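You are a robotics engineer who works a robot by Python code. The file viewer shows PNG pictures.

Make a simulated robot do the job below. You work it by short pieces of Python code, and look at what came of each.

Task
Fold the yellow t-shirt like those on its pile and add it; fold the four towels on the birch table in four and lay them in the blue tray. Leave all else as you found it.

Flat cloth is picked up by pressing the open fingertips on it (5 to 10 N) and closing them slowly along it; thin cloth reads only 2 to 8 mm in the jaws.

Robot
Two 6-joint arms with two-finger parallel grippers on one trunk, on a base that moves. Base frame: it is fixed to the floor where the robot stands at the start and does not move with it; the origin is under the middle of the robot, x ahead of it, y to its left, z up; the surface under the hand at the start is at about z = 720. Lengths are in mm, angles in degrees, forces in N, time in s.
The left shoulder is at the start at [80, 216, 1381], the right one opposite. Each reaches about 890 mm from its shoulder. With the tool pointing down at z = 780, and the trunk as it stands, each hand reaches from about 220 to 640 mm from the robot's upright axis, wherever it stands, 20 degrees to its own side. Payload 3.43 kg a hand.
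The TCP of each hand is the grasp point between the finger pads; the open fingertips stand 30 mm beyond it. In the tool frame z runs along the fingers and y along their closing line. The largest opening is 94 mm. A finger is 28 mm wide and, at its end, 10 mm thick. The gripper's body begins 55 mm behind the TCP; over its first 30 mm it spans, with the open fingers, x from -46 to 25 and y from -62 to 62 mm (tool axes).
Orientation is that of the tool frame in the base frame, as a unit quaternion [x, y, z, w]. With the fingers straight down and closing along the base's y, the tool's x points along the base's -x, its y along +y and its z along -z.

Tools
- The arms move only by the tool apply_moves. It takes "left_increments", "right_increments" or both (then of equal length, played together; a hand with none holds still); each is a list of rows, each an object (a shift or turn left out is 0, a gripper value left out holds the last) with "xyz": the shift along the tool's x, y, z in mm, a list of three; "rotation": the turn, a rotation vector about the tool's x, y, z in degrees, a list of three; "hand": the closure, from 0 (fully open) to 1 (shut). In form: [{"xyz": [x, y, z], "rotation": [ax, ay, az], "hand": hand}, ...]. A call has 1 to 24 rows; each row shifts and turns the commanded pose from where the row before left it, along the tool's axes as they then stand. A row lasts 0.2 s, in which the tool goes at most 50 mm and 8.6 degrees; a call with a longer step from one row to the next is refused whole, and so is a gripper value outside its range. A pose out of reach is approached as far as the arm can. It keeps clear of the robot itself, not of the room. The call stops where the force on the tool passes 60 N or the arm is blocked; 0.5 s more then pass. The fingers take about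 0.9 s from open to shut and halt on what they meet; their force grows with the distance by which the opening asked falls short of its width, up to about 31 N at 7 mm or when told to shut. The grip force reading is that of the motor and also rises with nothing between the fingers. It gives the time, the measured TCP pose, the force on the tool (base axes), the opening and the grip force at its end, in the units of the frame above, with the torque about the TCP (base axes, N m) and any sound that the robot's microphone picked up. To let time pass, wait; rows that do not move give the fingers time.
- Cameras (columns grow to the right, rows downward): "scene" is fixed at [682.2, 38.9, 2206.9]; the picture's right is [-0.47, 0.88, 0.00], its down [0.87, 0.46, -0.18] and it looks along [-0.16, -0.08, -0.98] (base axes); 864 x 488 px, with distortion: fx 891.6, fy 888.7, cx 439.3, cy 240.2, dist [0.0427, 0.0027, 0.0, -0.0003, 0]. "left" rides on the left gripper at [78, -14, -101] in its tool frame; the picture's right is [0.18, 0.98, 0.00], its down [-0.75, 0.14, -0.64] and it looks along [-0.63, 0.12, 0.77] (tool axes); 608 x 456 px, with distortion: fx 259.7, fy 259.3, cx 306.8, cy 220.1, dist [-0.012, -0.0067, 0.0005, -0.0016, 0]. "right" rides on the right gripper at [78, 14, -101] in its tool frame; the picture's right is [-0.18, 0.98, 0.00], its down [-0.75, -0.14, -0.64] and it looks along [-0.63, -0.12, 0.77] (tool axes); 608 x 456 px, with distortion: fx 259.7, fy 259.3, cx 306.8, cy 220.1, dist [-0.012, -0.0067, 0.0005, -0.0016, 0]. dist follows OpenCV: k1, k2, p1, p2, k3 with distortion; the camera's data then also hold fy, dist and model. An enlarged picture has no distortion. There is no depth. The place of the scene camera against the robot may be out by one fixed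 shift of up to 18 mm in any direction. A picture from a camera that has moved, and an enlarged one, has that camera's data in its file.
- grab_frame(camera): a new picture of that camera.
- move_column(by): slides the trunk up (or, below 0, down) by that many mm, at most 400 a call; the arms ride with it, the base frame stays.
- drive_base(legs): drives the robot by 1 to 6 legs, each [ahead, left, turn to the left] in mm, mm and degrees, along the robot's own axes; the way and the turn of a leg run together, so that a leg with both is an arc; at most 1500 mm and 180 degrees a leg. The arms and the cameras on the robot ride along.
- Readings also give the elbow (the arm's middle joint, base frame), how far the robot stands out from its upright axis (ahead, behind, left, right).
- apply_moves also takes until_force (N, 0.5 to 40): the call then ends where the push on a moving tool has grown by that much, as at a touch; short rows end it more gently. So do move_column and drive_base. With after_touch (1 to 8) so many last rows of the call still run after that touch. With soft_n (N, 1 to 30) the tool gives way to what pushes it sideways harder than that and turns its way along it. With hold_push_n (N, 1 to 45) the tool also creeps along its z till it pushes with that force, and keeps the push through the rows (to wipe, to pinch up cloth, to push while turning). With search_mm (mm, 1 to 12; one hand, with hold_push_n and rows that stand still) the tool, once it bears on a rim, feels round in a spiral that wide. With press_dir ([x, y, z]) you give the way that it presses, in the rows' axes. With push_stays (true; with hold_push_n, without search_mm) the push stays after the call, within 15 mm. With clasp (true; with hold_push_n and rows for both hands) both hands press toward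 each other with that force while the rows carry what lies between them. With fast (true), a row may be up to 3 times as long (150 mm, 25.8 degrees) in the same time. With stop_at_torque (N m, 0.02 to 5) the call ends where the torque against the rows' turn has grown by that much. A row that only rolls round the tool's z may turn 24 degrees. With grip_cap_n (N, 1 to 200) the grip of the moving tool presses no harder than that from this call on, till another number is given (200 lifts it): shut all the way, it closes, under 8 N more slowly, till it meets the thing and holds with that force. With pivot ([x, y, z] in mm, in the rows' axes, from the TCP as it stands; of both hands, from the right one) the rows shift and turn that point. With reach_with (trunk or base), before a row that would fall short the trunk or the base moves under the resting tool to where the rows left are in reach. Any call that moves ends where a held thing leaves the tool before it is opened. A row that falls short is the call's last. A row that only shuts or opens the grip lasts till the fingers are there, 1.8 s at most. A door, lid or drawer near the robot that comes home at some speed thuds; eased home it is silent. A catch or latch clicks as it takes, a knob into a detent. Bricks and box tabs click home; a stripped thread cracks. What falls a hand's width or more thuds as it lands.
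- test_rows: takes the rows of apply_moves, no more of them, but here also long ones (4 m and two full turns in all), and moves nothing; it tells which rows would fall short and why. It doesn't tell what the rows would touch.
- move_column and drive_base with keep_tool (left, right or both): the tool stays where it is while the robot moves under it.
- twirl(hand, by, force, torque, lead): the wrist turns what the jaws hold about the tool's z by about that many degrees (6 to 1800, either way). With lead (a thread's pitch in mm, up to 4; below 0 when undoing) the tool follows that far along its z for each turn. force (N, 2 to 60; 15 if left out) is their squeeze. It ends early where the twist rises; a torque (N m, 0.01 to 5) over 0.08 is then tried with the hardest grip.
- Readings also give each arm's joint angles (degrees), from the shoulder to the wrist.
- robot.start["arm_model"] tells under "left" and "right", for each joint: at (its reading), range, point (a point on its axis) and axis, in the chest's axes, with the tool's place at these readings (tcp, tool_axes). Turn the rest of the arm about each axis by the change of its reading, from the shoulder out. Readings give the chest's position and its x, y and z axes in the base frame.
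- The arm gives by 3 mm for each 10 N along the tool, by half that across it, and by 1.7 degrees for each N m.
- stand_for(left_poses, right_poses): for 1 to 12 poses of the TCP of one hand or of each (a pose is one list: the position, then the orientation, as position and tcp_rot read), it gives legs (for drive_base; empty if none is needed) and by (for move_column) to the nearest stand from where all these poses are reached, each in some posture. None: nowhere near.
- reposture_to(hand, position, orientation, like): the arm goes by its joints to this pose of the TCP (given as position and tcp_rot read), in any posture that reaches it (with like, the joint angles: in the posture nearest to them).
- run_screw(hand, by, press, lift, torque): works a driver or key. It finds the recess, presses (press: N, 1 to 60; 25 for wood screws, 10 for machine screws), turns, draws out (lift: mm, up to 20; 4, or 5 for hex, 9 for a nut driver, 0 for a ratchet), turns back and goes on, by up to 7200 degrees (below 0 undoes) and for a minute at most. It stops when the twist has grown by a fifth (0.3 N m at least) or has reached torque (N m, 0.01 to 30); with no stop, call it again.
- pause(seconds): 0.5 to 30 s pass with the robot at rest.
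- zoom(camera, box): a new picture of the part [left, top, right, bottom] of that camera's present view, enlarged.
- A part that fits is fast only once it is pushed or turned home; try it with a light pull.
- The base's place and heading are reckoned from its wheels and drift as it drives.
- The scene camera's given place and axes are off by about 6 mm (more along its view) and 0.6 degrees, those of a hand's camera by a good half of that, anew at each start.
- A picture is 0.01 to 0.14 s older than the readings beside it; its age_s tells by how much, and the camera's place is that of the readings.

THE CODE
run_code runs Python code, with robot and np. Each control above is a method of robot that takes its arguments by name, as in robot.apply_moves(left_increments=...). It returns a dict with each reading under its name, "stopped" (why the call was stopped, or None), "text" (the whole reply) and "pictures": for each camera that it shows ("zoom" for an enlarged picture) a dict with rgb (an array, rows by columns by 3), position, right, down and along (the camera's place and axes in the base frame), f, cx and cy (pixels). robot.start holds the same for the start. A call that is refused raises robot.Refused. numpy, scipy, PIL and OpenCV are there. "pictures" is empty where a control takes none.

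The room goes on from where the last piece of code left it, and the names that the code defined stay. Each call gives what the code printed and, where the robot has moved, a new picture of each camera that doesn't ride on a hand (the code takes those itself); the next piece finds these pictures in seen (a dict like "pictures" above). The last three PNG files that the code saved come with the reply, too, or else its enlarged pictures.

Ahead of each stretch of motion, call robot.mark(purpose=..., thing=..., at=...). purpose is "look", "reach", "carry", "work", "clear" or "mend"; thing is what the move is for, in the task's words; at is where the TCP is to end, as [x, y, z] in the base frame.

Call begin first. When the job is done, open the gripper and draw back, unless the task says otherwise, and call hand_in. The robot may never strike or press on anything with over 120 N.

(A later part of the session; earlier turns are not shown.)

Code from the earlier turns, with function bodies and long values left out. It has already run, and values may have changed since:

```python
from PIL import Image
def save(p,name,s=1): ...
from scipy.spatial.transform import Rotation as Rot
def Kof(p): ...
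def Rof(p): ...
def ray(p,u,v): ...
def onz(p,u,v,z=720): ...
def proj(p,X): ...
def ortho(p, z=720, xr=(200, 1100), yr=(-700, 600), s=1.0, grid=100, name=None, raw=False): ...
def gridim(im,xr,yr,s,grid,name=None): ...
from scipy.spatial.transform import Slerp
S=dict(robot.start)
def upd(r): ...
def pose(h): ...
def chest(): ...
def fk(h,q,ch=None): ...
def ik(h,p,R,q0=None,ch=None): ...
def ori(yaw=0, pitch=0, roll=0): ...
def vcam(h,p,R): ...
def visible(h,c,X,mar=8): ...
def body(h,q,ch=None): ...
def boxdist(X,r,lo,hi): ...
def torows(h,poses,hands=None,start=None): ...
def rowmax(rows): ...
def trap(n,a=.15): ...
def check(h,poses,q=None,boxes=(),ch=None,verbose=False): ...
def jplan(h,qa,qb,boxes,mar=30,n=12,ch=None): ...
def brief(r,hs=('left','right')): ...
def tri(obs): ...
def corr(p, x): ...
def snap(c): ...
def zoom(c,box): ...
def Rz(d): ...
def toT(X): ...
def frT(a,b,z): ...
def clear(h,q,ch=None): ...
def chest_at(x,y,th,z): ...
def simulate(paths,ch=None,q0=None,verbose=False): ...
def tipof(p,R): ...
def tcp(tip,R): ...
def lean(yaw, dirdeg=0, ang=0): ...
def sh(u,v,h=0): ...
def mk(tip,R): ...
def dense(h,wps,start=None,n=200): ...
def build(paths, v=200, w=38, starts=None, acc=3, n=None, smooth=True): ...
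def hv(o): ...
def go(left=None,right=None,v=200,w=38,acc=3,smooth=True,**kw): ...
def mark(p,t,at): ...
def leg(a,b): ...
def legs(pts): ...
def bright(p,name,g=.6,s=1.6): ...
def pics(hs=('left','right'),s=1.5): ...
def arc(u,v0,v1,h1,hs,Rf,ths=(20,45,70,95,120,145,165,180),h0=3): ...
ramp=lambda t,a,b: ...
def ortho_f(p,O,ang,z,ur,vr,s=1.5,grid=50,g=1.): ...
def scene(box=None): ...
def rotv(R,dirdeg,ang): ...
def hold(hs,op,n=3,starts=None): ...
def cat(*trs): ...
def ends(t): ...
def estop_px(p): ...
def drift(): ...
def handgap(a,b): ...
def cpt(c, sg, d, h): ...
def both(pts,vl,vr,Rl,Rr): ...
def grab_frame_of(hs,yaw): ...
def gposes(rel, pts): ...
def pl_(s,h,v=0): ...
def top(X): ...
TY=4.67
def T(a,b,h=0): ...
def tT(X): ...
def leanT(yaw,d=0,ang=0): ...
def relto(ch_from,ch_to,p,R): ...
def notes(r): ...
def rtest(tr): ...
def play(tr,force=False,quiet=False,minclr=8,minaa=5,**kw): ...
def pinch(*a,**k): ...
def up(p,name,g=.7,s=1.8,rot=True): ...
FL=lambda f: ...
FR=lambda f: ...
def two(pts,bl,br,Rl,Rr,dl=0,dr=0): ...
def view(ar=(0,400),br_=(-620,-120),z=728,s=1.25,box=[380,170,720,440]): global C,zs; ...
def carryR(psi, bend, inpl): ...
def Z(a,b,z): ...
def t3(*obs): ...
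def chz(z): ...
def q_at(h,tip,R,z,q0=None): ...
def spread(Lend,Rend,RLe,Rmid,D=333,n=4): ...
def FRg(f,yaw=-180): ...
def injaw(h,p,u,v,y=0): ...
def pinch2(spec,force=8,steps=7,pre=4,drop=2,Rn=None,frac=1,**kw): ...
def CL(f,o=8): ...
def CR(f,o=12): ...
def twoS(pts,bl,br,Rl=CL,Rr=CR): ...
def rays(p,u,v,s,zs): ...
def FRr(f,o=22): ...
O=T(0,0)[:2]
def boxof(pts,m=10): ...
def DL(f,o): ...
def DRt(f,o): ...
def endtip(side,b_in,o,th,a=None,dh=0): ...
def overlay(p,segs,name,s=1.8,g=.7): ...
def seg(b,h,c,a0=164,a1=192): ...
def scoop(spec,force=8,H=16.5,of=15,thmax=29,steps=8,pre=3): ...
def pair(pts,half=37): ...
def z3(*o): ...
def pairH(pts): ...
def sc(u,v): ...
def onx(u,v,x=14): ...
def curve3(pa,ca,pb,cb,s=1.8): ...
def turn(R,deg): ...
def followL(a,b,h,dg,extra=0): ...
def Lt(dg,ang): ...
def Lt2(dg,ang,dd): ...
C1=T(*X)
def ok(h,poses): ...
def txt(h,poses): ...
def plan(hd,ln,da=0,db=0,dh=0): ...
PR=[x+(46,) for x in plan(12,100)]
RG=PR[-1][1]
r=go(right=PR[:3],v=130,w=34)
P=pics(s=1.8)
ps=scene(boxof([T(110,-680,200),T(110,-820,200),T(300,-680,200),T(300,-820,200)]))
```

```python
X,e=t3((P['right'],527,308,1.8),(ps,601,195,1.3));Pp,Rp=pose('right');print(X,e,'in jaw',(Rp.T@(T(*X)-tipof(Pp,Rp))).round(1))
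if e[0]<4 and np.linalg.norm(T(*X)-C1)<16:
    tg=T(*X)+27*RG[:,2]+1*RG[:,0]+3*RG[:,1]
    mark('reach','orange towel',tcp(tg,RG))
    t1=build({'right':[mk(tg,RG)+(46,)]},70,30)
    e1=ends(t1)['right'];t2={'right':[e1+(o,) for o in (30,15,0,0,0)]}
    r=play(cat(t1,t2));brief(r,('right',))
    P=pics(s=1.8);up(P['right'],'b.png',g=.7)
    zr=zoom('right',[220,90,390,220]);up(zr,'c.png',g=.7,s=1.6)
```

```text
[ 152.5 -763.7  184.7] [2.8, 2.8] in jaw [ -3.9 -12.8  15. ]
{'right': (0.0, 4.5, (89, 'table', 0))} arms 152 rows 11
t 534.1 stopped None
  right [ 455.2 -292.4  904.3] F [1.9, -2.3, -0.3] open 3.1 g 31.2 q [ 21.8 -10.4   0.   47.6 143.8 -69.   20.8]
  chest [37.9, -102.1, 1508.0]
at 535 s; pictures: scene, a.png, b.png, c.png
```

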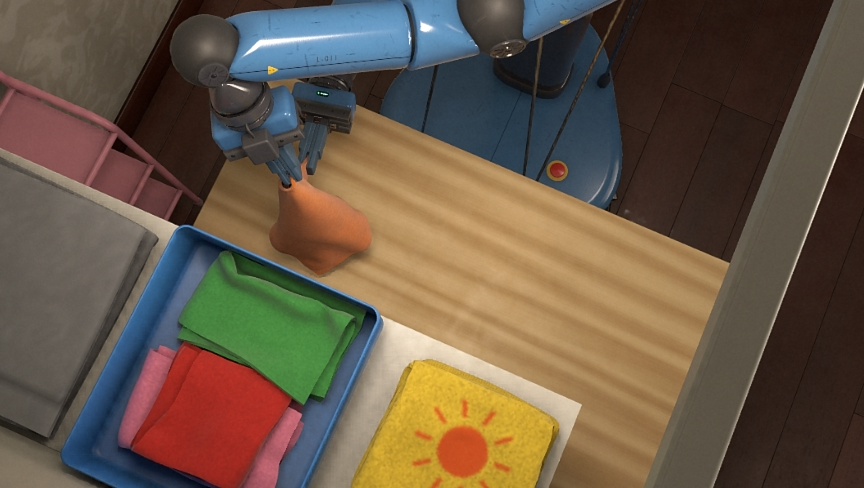

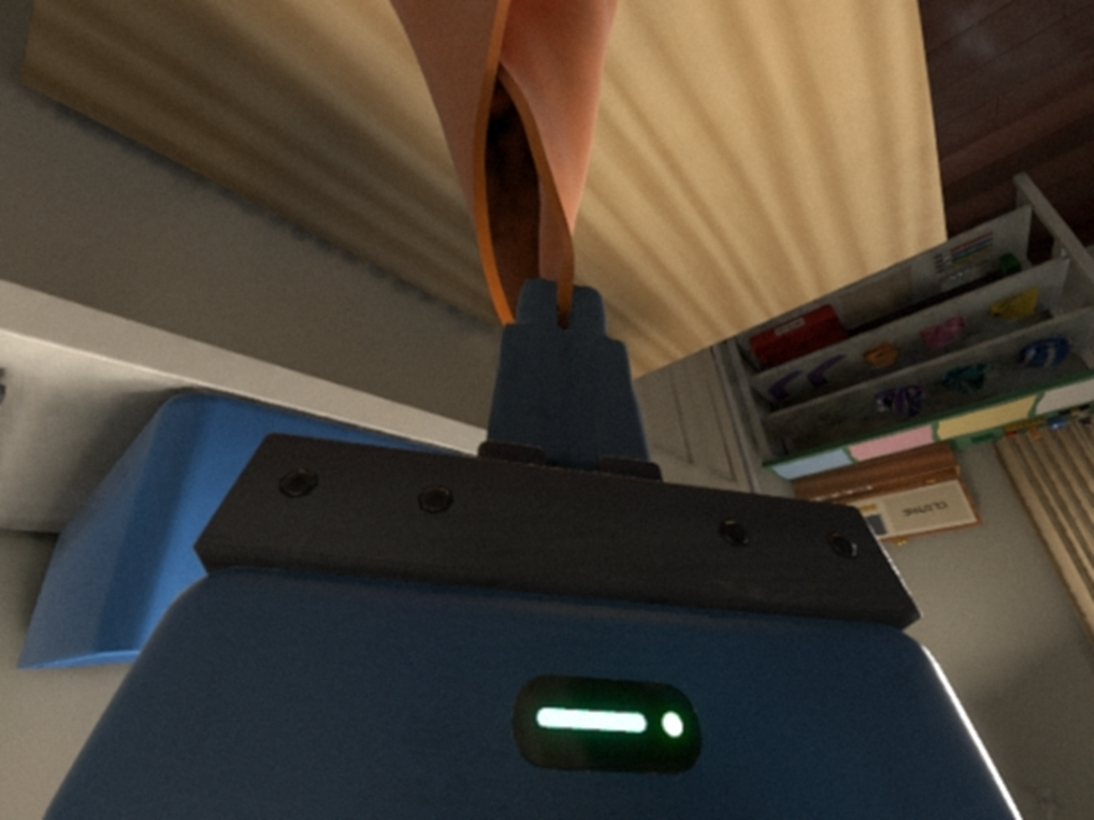

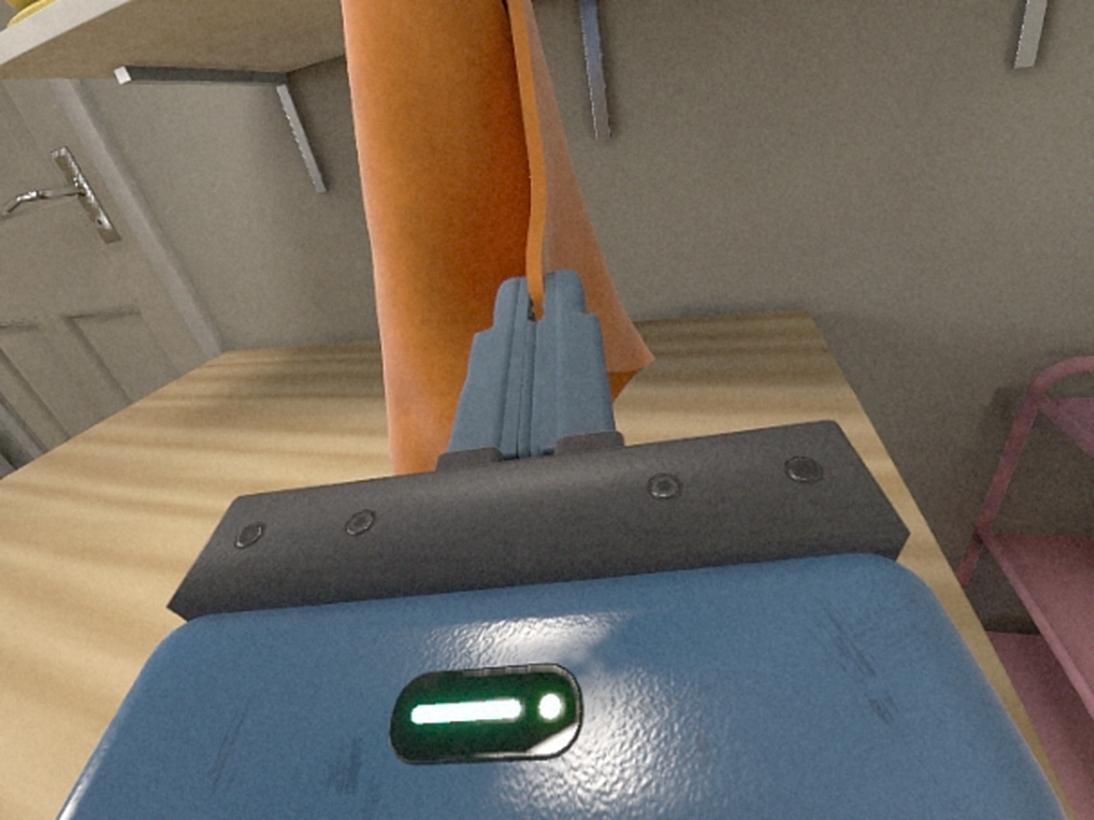

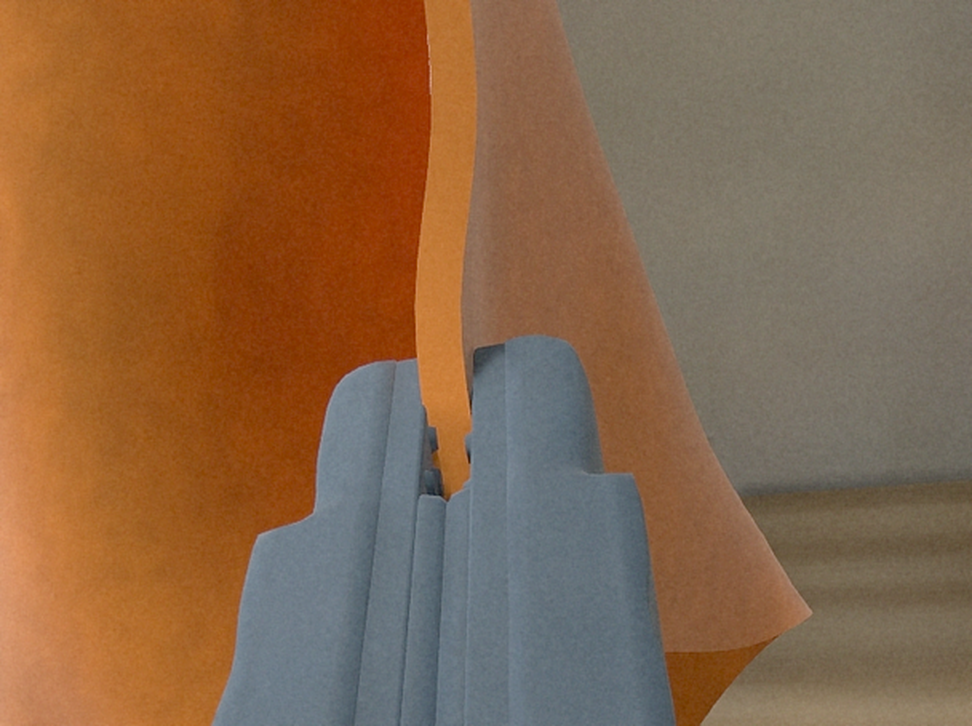

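```python
def GL(f,o=24): return rotv(leanT(-90,-90,o),TY,f)
def GR(f,o=24): return rotv(leanT(-90,90,o),TY,f)
bl,br=-487,-713
l0=pose('left');r0=pose('right')
sl=Slerp([0,1],Rot.from_matrix([l0[1],GL(20)]));sr=Slerp([0,1],Rot.from_matrix([r0[1],GR(20)]))
tL=[(222,-668,385),(200,-605,372),(150,-540,335),(88,bl,292)]
tR=[(200,-755,218),(195,-750,258),(155,-735,288),(88,br,292)]
PL=[mk(T(*p),sl(s).as_matrix())+(0,) for p,s in zip(tL,(.3,.58,.82,1))]
PR=[mk(T(*p),sr(s).as_matrix())+(0,) for p,s in zip(tR,(.25,.52,.8,1))]
tr=build({'left':PL,'right':PR},150,34);rep,aa,qs=simulate(tr);print(rep,aa,qs,len(tr['left']),rtest(tr))
print([int(np.linalg.norm(tipof(*a[:2])-tipof(*b[:2]))) for a,b in zip(tr['left'],tr['right'])])
q=np.array(S['right_joint angles'],float)
for x in tr['right'][::2]:
    q,e=ik('right',x[0],x[1],q,None);print(q.round(0),round(-q[1]*np.sin(np.radians(q[0])),1))
```

```text
{'left': {'err': np.float64(0.0), 'dq': np.float64(10.3), 'clr': (51, 'trayF', 0)}, 'right': {'err': np.float64(0.0), 'dq': np.float64(7.2), 'clr': (94, 'table', 0)}} 97 {'left': array([-18.8, -25.3,   0. , 130.8,  16.8, -79.4, -74.6]), 'right': array([ 14.7, -25.8,   0. , 131.1,  28.3, -92. ,  75.2])} 22 right hand would fall short: row 9, 10, 11, 12, 13, 14, 15, 16, 17, 18, 19, 20, 21, 22 (row 9: the arm would meet the robot's body; short by 9.0 mm and 5.0 degrees; another posture of the arm reaches the last pose; with reach_with the robot looks for a place from which the rows are in reach)
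[201, 200, 197, 195, 192, 190, 189, 188, 186, 184, 183, 183, 185, 186, 189, 192, 198, 205, 212, 219, 223, 225]
[ 23. -11.   0.  49. 142. -68.  22.] 4.1
[ 26. -13.   0.  57. 131. -64.  27.] 5.6
[ 29. -15.   0.  66. 118. -61.  34.] 7.2
[ 31. -16.   0.  75. 104. -60.  42.] 8.5
[ 33. -18.   0.  85.  90. -61.  51.] 9.6
[ 33. -18.   0.  94.  77. -65.  59.] 10.0
[ 32. -18.   0. 102.  66. -69.  65.] 9.7
[ 29. -19.   0. 111.  55. -76.  70.] 9.2
[ 26. -20.   0. 118.  45. -83.  73.] 8.6
[ 21. -22.   0. 125.  36. -89.  74.] 7.8
[ 16. -25.   0. 130.  29. -92.  75.] 6.9
at 535 s; pictures: scene
```

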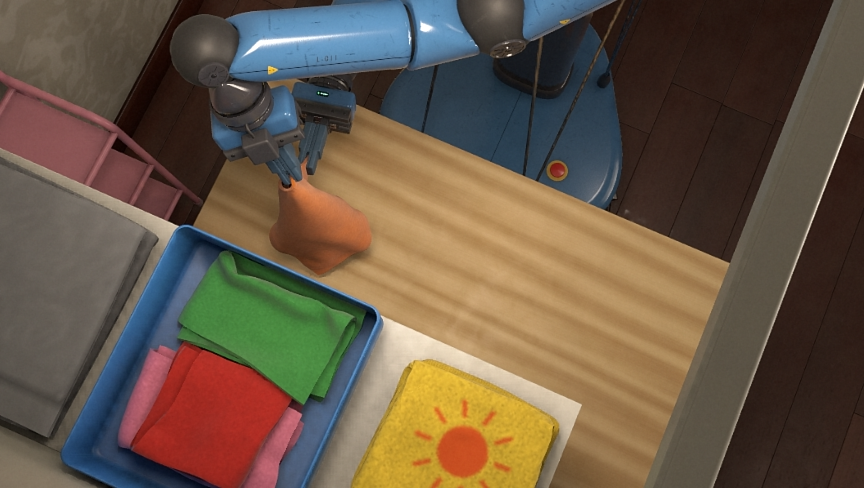

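```python
tL=[(226,-660,385),(212,-590,372),(165,-530,335),(92,bl,294)]
tR=[(222,-748,218),(222,-738,256),(176,-726,286),(92,br,294)]
PL=[mk(T(*p),sl(s).as_matrix())+(0,) for p,s in zip(tL,(.3,.58,.82,1))]
PR=[mk(T(*p),sr(s).as_matrix())+(0,) for p,s in zip(tR,(.25,.52,.8,1))]
tr=build({'left':PL,'right':PR},150,34);rep,aa,qs=simulate(tr);print(rep,aa,qs,len(tr['left']),rtest(tr))
print([int(np.linalg.norm(tipof(*a[:2])-tipof(*b[:2]))) for a,b in zip(tr['left'],tr['right'])])
mark('work','orange towel',PR[-1][0])
r=play(tr);brief(r)
P=pics(s=1.8);up(P['right'],'b.png',g=.7);up(P['left'],'a.png',g=.7)
ps=scene(boxof([T(0,-440,200),T(0,-760,200),T(240,-440,200),T(240,-760,200)]));up(ps,'c.png',g=.8,s=1.3)
```

```text
{'left': {'err': np.float64(0.0), 'dq': np.float64(9.5), 'clr': (51, 'trayF', 0)}, 'right': {'err': np.float64(0.0), 'dq': np.float64(7.7), 'clr': (94, 'table', 0)}} 95 {'left': array([-18.4, -24.6,   0. , 130.7,  16.9, -80.1, -74.8]), 'right': array([ 14.4, -25.1,   0. , 131. ,  28.2, -92.5,  75.8])} 22 every row is in reach
[201, 199, 196, 193, 191, 189, 188, 188, 186, 186, 186, 187, 189, 190, 192, 195, 200, 206, 213, 219, 223, 226]
{'left': (0.0, 9.5, (51, 'trayF', 0)), 'right': (0.0, 7.7, (94, 'table', 0))} arms 95 rows 22
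t 539.6 stopped None
  left [ 362.2   -7.5 1038.9] F [1.7, 2.3, 1.2] open 2.8 g 31.3 q [-18.7 -24.9   0.  130.7  17.  -79.6 -74.3]
  right [ 383.7 -257.  1039.8] F [1.9, -0.2, 0.9] open 2.8 g 31.5 q [ 15.2 -25.    0.  130.9  28.9 -93.   74.9]
  chest [37.9, -102.0, 1508.1]
at 542 s; pictures: scene, b.png, a.png, c.png
```

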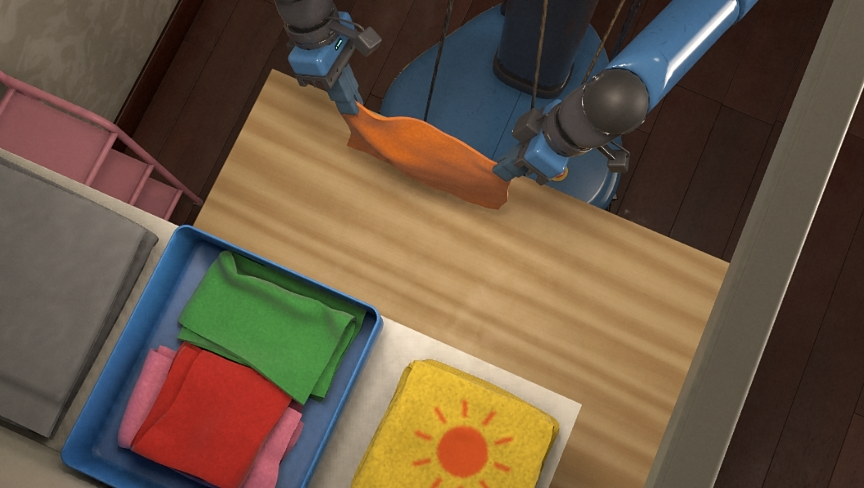

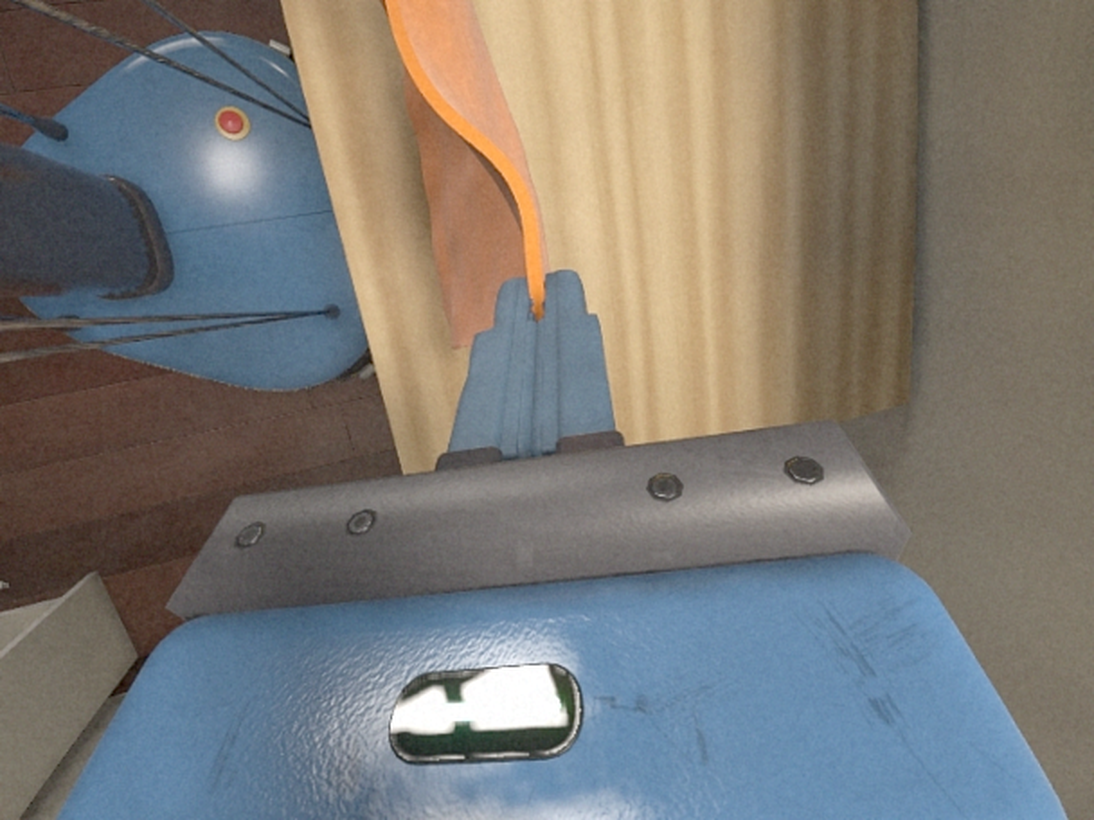

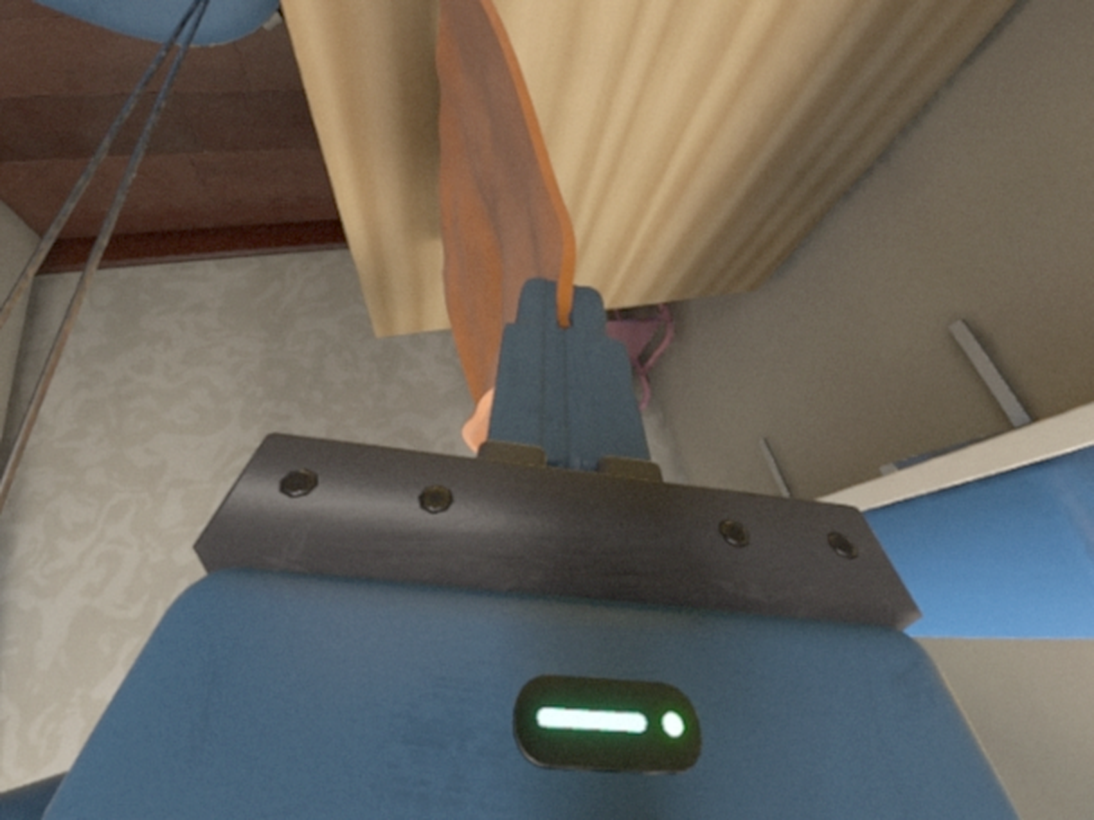

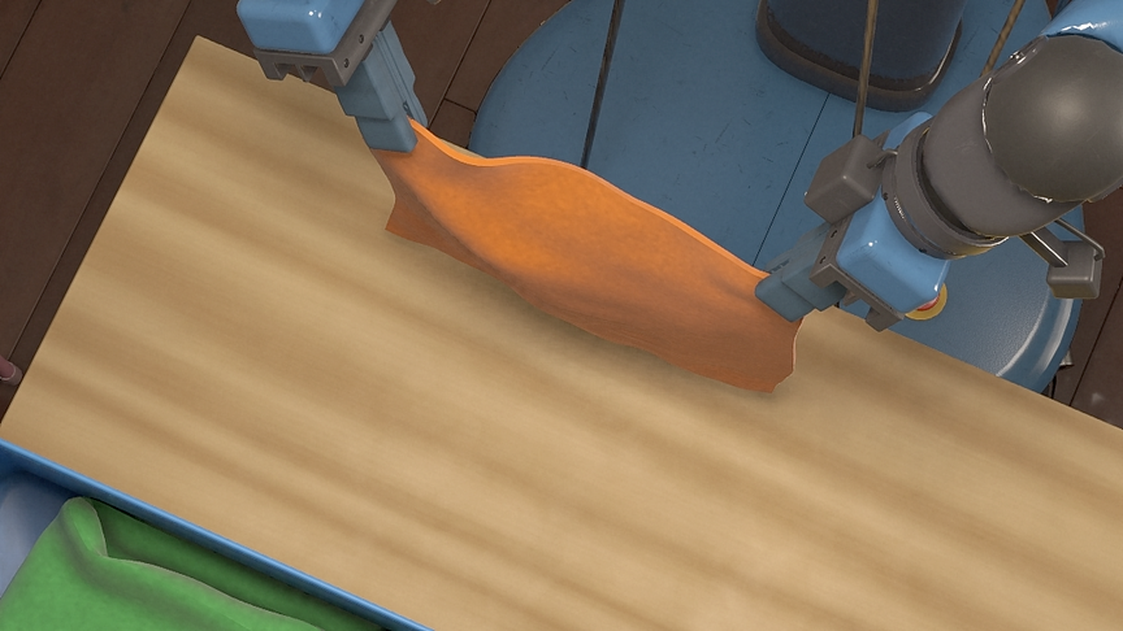

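```python
print(t3((P['right'],453,348,1.8),(ps,386,230,1.3)))
print(rays(ps,773,392,1.3,[740,750,760]),rays(ps,386,230,1.3,[740,750,760]))
print('edge mid',rays(ps,570,163,1.3,[1005,1015,1025]))
for h in('left','right'): print(tT(tipof(*pose(h))))
```

```text
(array([  72.3, -755.6,   -1.1]), [2.3, 2.3])
[array([  75., -473.,  740.]), array([  77., -473.,  750.]), array([  79., -473.,  760.])] [array([  78., -753.,  740.]), array([  80., -751.,  750.]), array([  82., -749.,  760.])]
edge mid [array([  62., -621., 1005.]), array([  65., -620., 1015.]), array([  68., -618., 1025.])]
[  90.7 -488.   293.2]
[  91.7 -713.7  294.1]
at 542 s; pictures: none, as the robot has not moved
```

```python
bl,br=-483,-717
LAY=[(102,262,20),(138,230,21),(218,152,25),(295,84,30),(328,62,33)]
PP=two(LAY,bl,br,lambda f:GL(f,27),lambda f:GR(f,27))
PP={h:[x+(0,) for x in PP[h]] for h in PP}
mark('work','orange towel',PP['right'][-1][0])
r=go(**PP,v=130);brief(r)
P=pics(s=1.8);up(P['right'],'b.png',g=.7)
ps=scene(boxof([T(0,-420,20),T(0,-780,20),T(340,-420,20),T(340,-780,20)]));up(ps,'c.png',g=.8,s=1.3)
Image.fromarray(ortho_f(ps,O,TY,724,(20,340),(-780,-420),s=3,grid=20,g=.8)).save('a.png')
```

```text
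{'left': (0.0, 11.1, (74, 'table', 14)), 'right': (0.0, 11.3, (66, 'table', 14))} arms 183 rows 15
t 545.6 stopped None
  left [592.9  18.7 804. ] F [0.5, 2.5, 3.0] open 2.8 g 30.8 q [  -6.9   19.3    0.    33.8   54.3  -28.6 -134.4]
  right [ 614.8 -244.4  805.1] F [-0.2, -0.3, 0.1] open 2.8 g 30.8 q [  9.5  20.2   0.   32.6  55.9 -39.4  31.7]
  chest [38.1, -102.0, 1508.1]
at 546 s; pictures: scene, b.png, c.png, a.png
```

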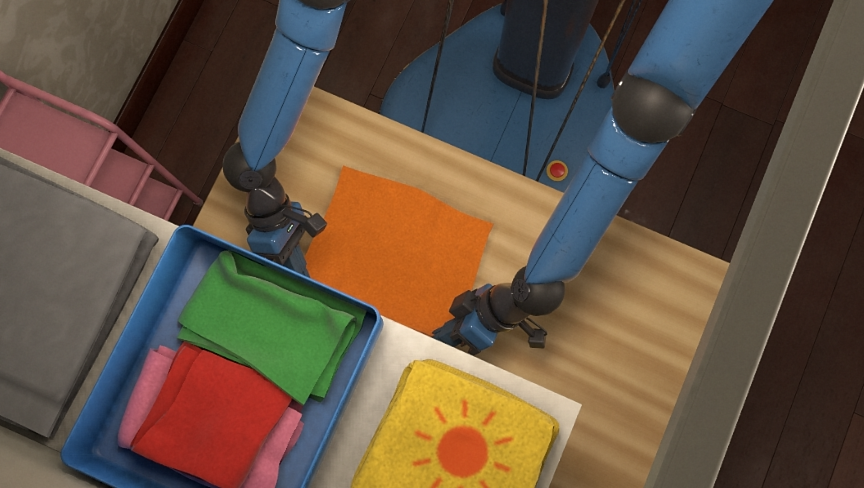

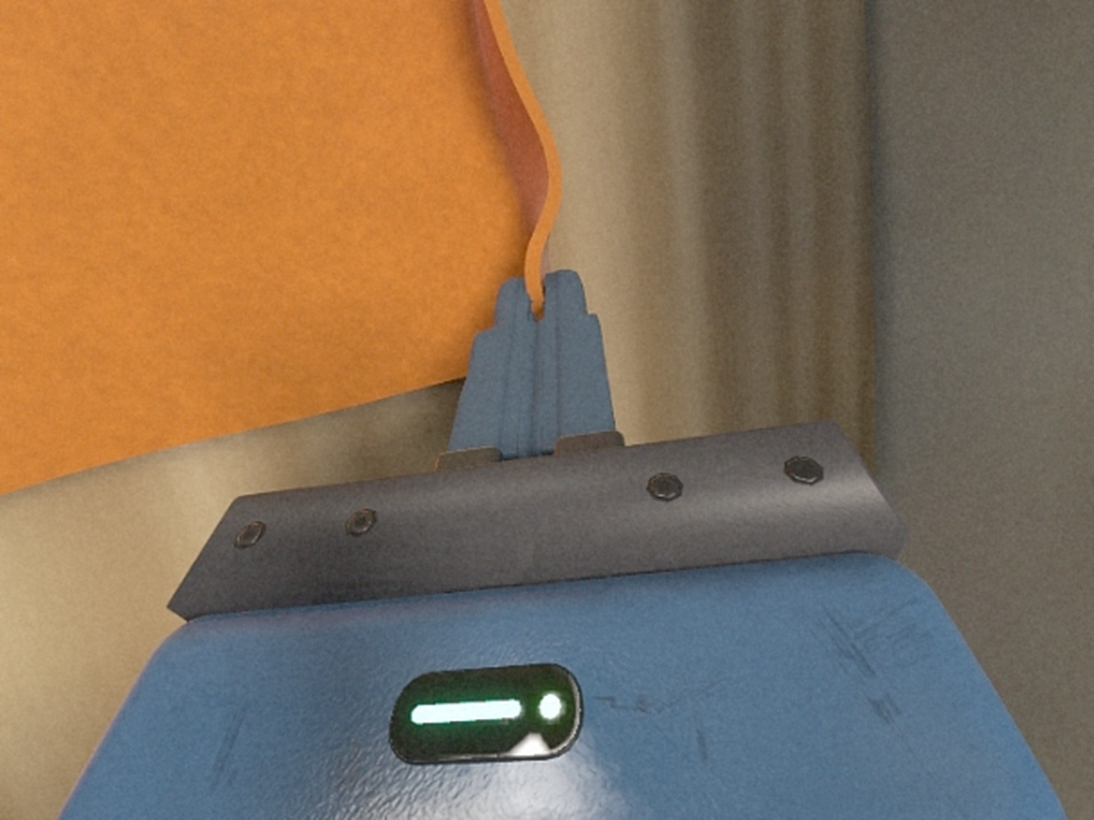

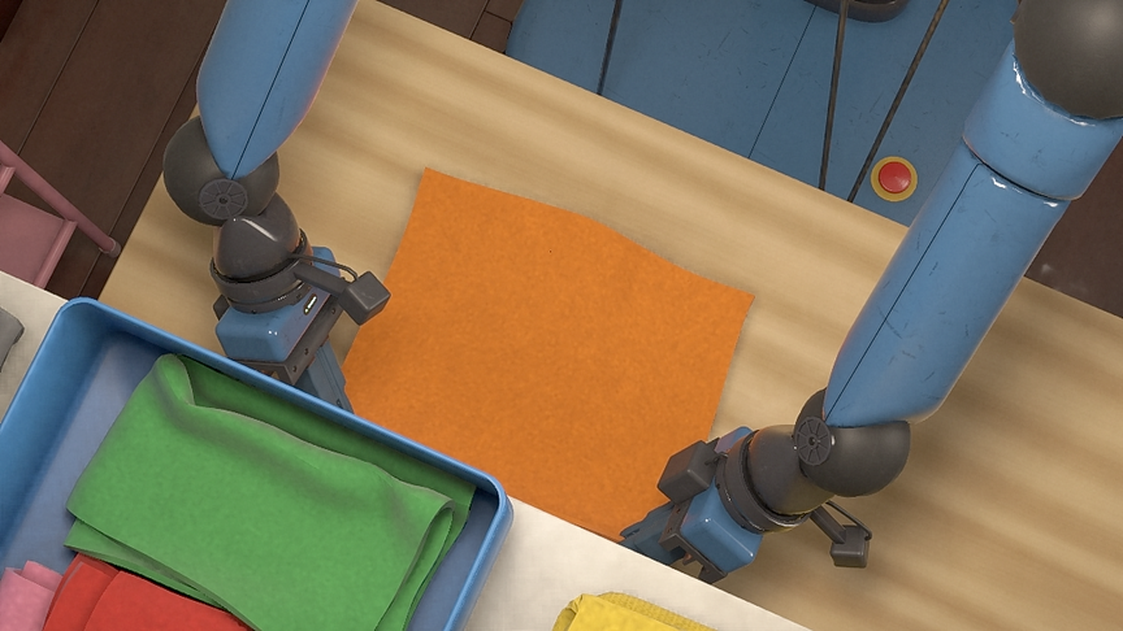

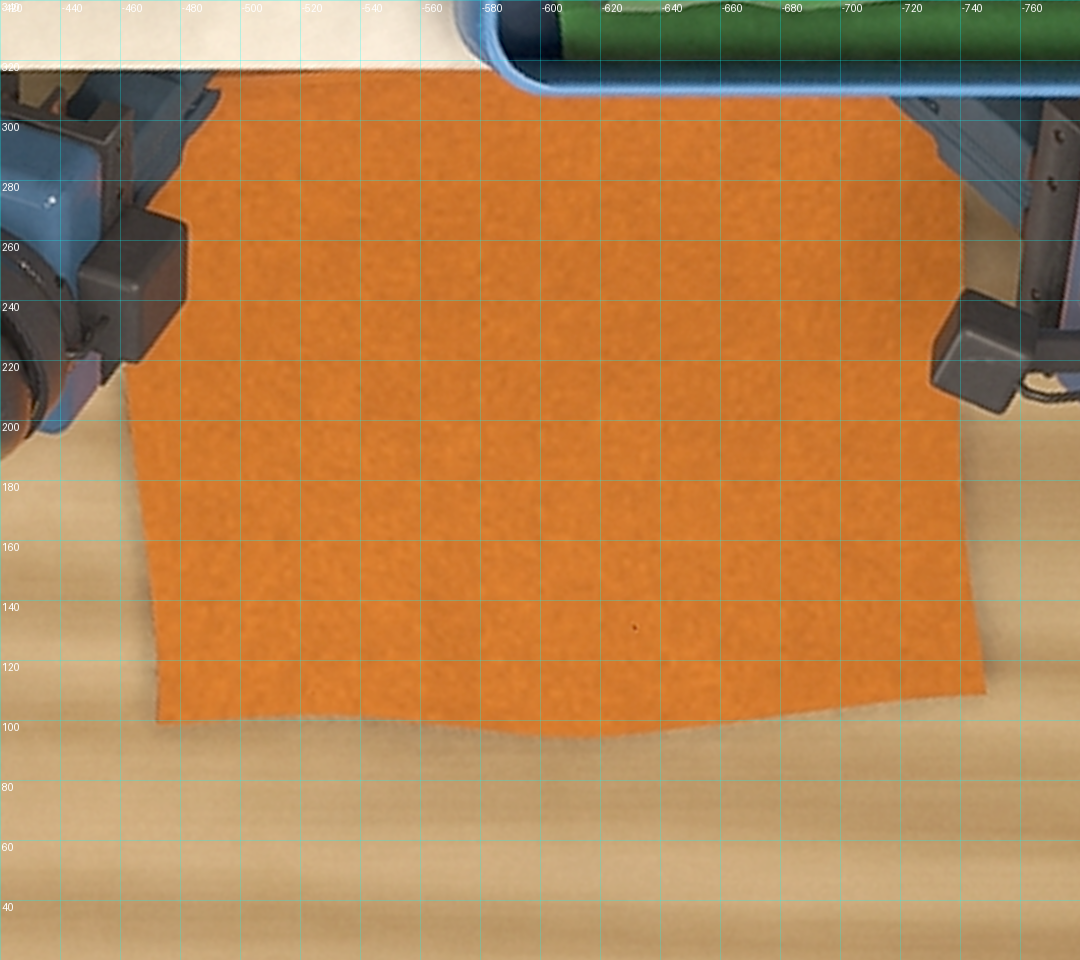

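```python
def tw(pts,o=27):
    return {'left':[mk(T(a+dl,bl_,h),GL(f,o))+(op,) for a,h,f,bl_,br_,dl,dr,op in pts],'right':[mk(T(a+dr,br_,h),GR(f,o))+(op,) for a,h,f,bl_,br_,dl,dr,op in pts]}
FB=tw([(300,95,31,-484,-718,0,1,0),(252,109,29,-486,-721,0,3,0),(197,89,27,-489,-724,0,5,0),(162,53,26,-491,-726,0,7,0),(133,23,26,-492,-728,0,8,0)])
mark('work','orange towel',FB['right'][-1][0])
r=go(**FB,v=120);brief(r)
P=pics(s=1.8);up(P['right'],'b.png',g=.7);up(P['left'],'c.png',g=.7)
ps=scene(boxof([T(0,-420,20),T(0,-780,20),T(340,-420,20),T(340,-780,20)]))
Image.fromarray(ortho_f(ps,O,TY,730,(20,340),(-780,-420),s=3,grid=20,g=.8)).save('a.png')
```

```text
{'left': (0.0, 9.6, (46, 'table', 12)), 'right': (0.0, 9.6, (37, 'table', 12))} arms 193 rows 13
t 549.1 stopped None
  left [402.3  -7.5 767. ] F [0.1, 2.0, 3.4] open 2.8 g 30.5 q [ -15.3   -9.     0.    63.8   42.3  -29.6 -113.7]
  right [ 431.4 -268.1  766.3] F [0.7, 0.2, 0.8] open 3.1 g 30.6 q [ 18.7  -7.    0.   61.7  46.9 -49.5  34.9]
  chest [37.8, -102.0, 1508.1]
at 549 s; pictures: scene, b.png, c.png, a.png
```

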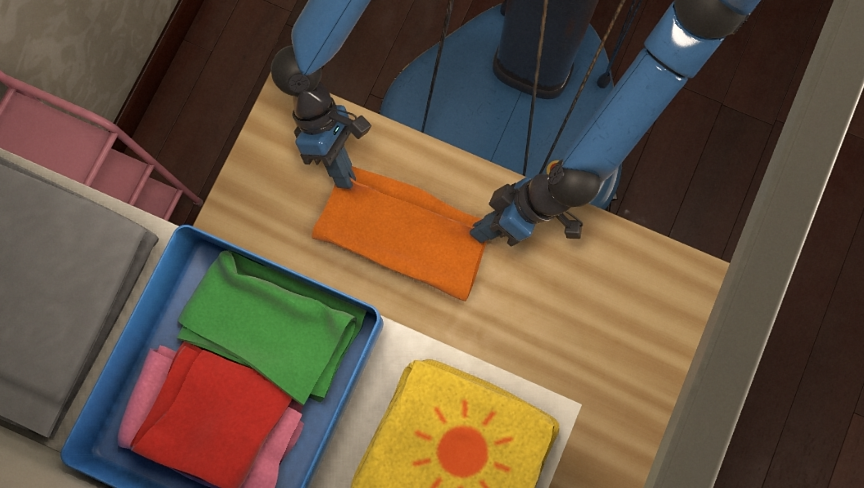

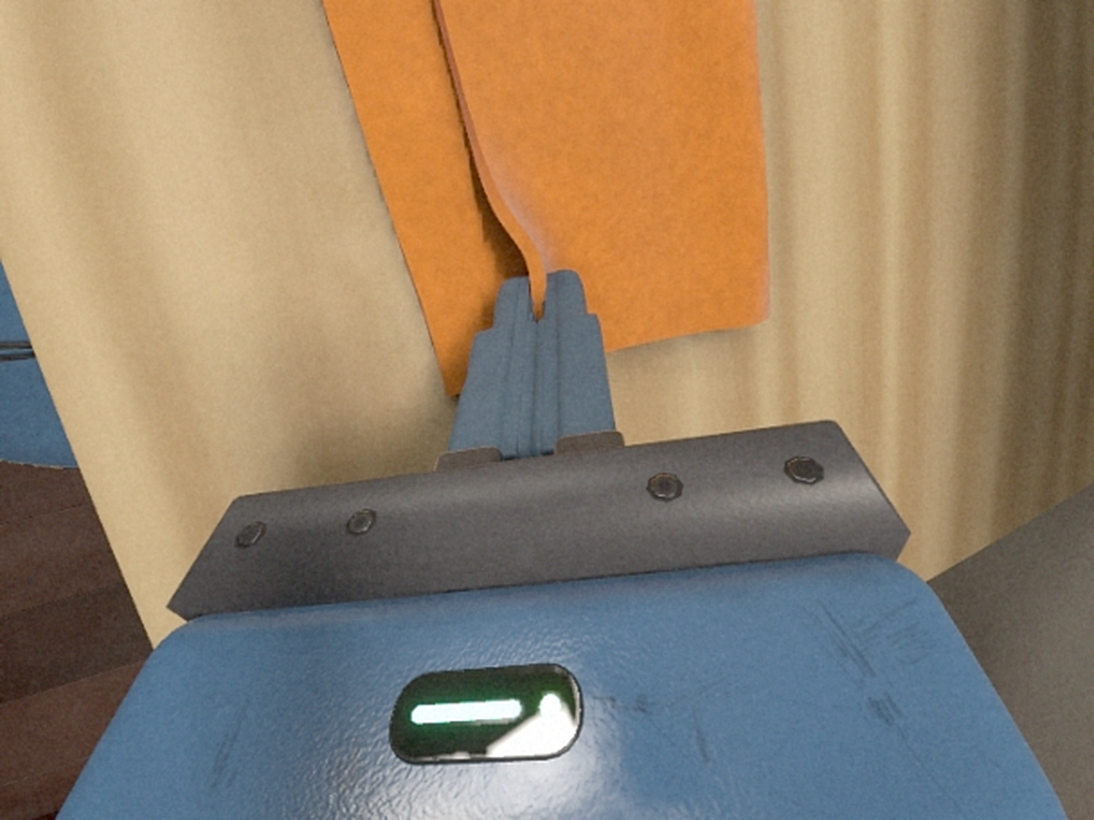

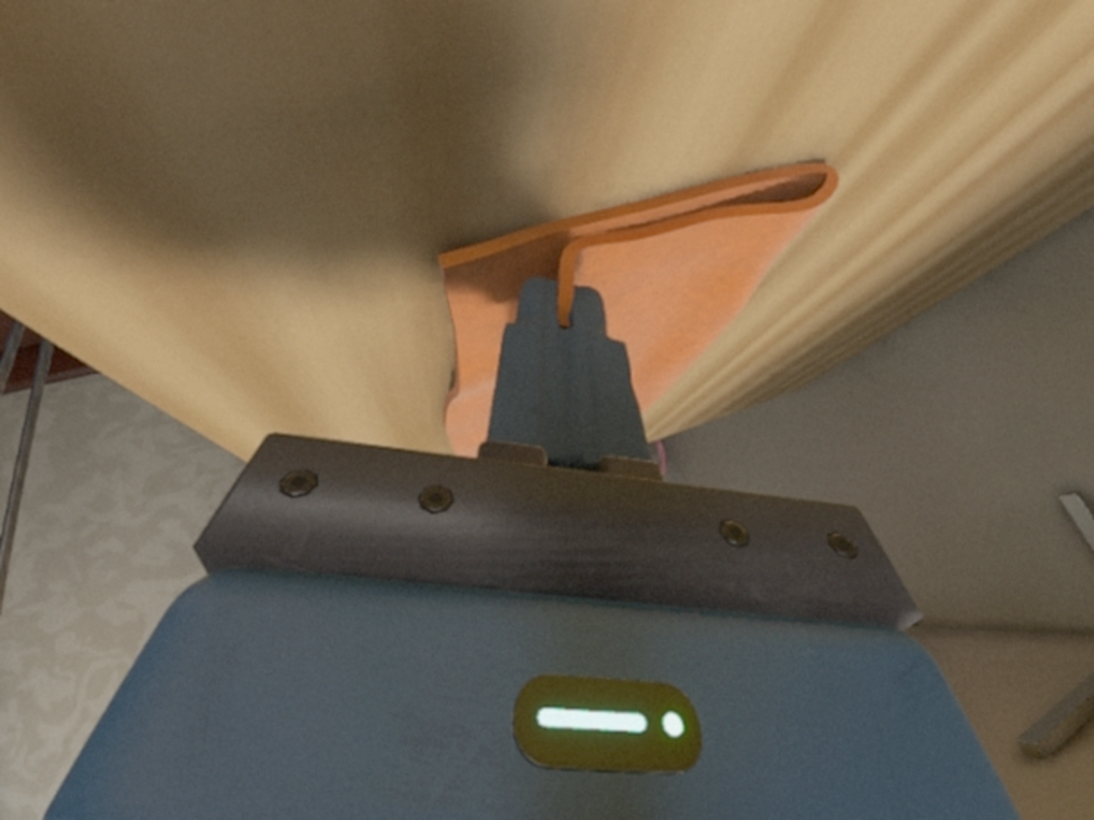

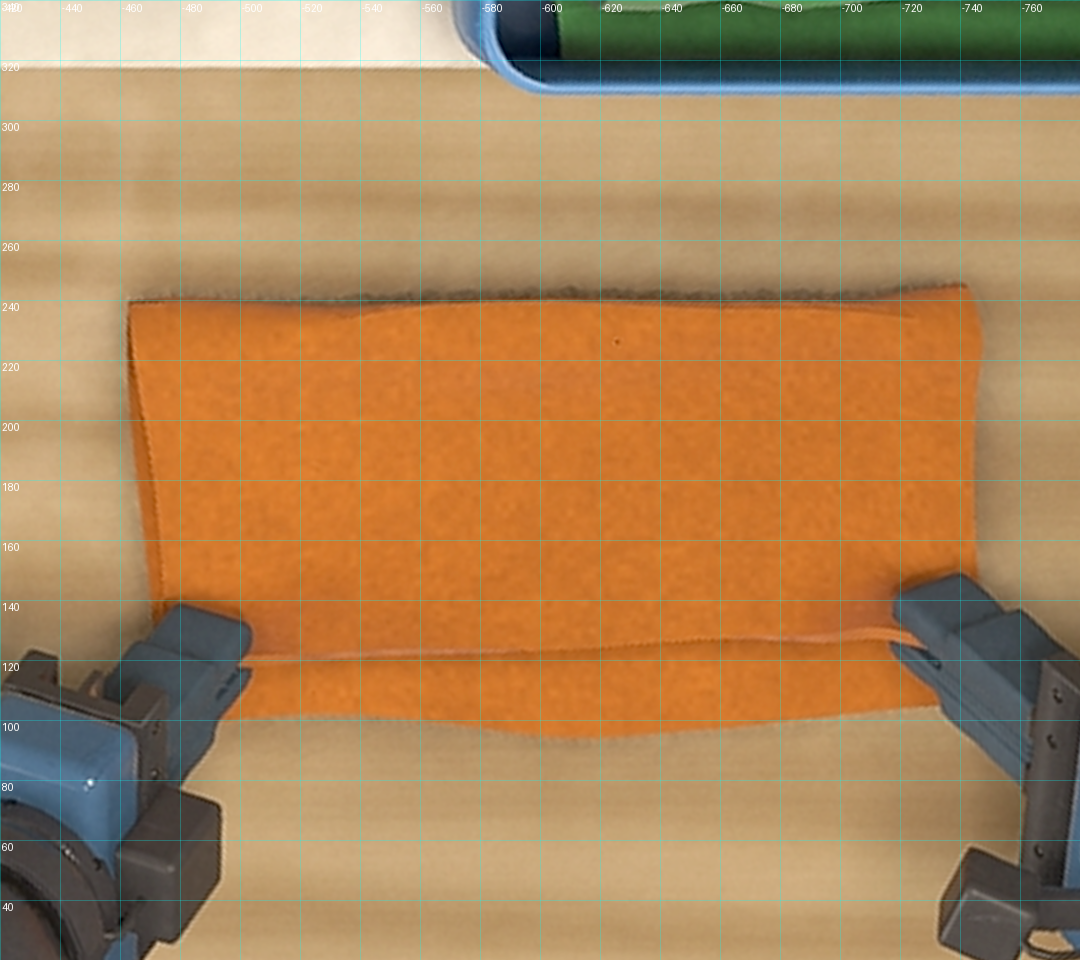

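```python
t1=build(tw([(125,20,26,-491,-728,0,7,0)]),40,30,acc=1)
e=ends(t1);t2={h:[e[h]+(o,) for o in (14,30,30)] for h in e}
t3_=build(tw([(106,24,26,-489,-730,0,7,30),(84,34,26,-484,-734,0,7,30),(70,70,25,-470,-740,0,7,30)],27),80,30,starts=e)
mark('clear','orange towel',t3_['right'][-1][0])
r=play(cat(t1,t2,t3_));brief(r)
P=pics(s=1.8);up(P['right'],'b.png',g=.7);up(P['left'],'c.png',g=.7)
ps=scene(boxof([T(0,-420,20),T(0,-780,20),T(340,-420,20),T(340,-780,20)]))
Image.fromarray(ortho_f(ps,O,TY,728,(20,340),(-780,-420),s=3,grid=20,g=.8)).save('a.png')
```

```text
{'left': (0.0, 4.4, (43, 'table', 4)), 'right': (0.0, 4.2, (34, 'table', 1))} arms 195 rows 13
Traceback (most recent call last):
  File "code227", line 6, in <module>
    r=play(cat(t1,t2,t3_));brief(r)
  File "code56", line 11, in play
    if not force and (any(r['err']>4 or r['clr'][0]<minclr or r['dq']>22 for r in rep.values()) or aa<minaa or 'every row' not in txt): raise Exception('path check failed: '+txt)
                                                                                                                                        ^^^^^^^^^^^^^^^^^^^^^^^^^^^^^^^^^^^^^^^^^^
Exception: path check failed: right hand would fall short: row 13 (row 13: the arm would meet the robot's body; short by 4.0 mm and 0.0 degrees; no clear posture reaches the last pose from here; it does with the base 0.0 mm ahead and 100.0 to the left; it does with the tool turned by [-4.0, 13.0, 6.0] degrees about the base axes; with reach_with the robot looks for a place from which the rows are in reach)
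at 549 s; pictures: scene
```

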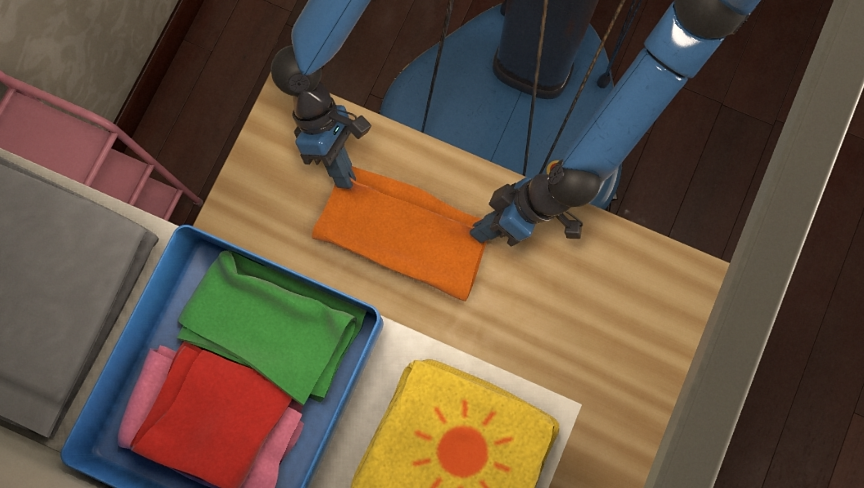

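```python
A=tw([(106,24,25,-489,-730,0,7,30),(86,34,22,-484,-732,0,7,30)],27);B=tw([(76,72,15,-470,-728,0,7,30)],20)
t3_=build({h:A[h]+B[h] for h in A},80,30,starts=e)
mark('clear','orange towel',t3_['right'][-1][0])
r=play(cat(t1,t2,t3_));brief(r)
P=pics(s=1.8);up(P['right'],'b.png',g=.7);up(P['left'],'c.png',g=.7)
ps=scene(boxof([T(0,-420,20),T(0,-780,20),T(340,-420,20),T(340,-780,20)]))
Image.fromarray(ortho_f(ps,O,TY,728,(20,340),(-780,-420),s=3,grid=20,g=.8)).save('a.png')
```

```text
{'left': (0.0, 9.6, (43, 'table', 4)), 'right': (0.0, 7.9, (34, 'table', 1))} arms 189 rows 13
t 552.8 stopped None
  left [349.1   7.6 819.1] F [-0.7, 1.5, 1.1] open 29.7 g 0.0 q [-17.9 -19.2   0.   88.2  18.9 -50.3 -84.4]
  right [ 377.8 -269.8  819.3] F [-0.1, 0.2, 0.1] open 30.0 g 0.1 q [ 13.9 -18.7   0.   87.9  26.1 -62.4  62.2]
  chest [37.9, -102.0, 1508.0]
at 553 s; pictures: scene, b.png, c.png, a.png
```

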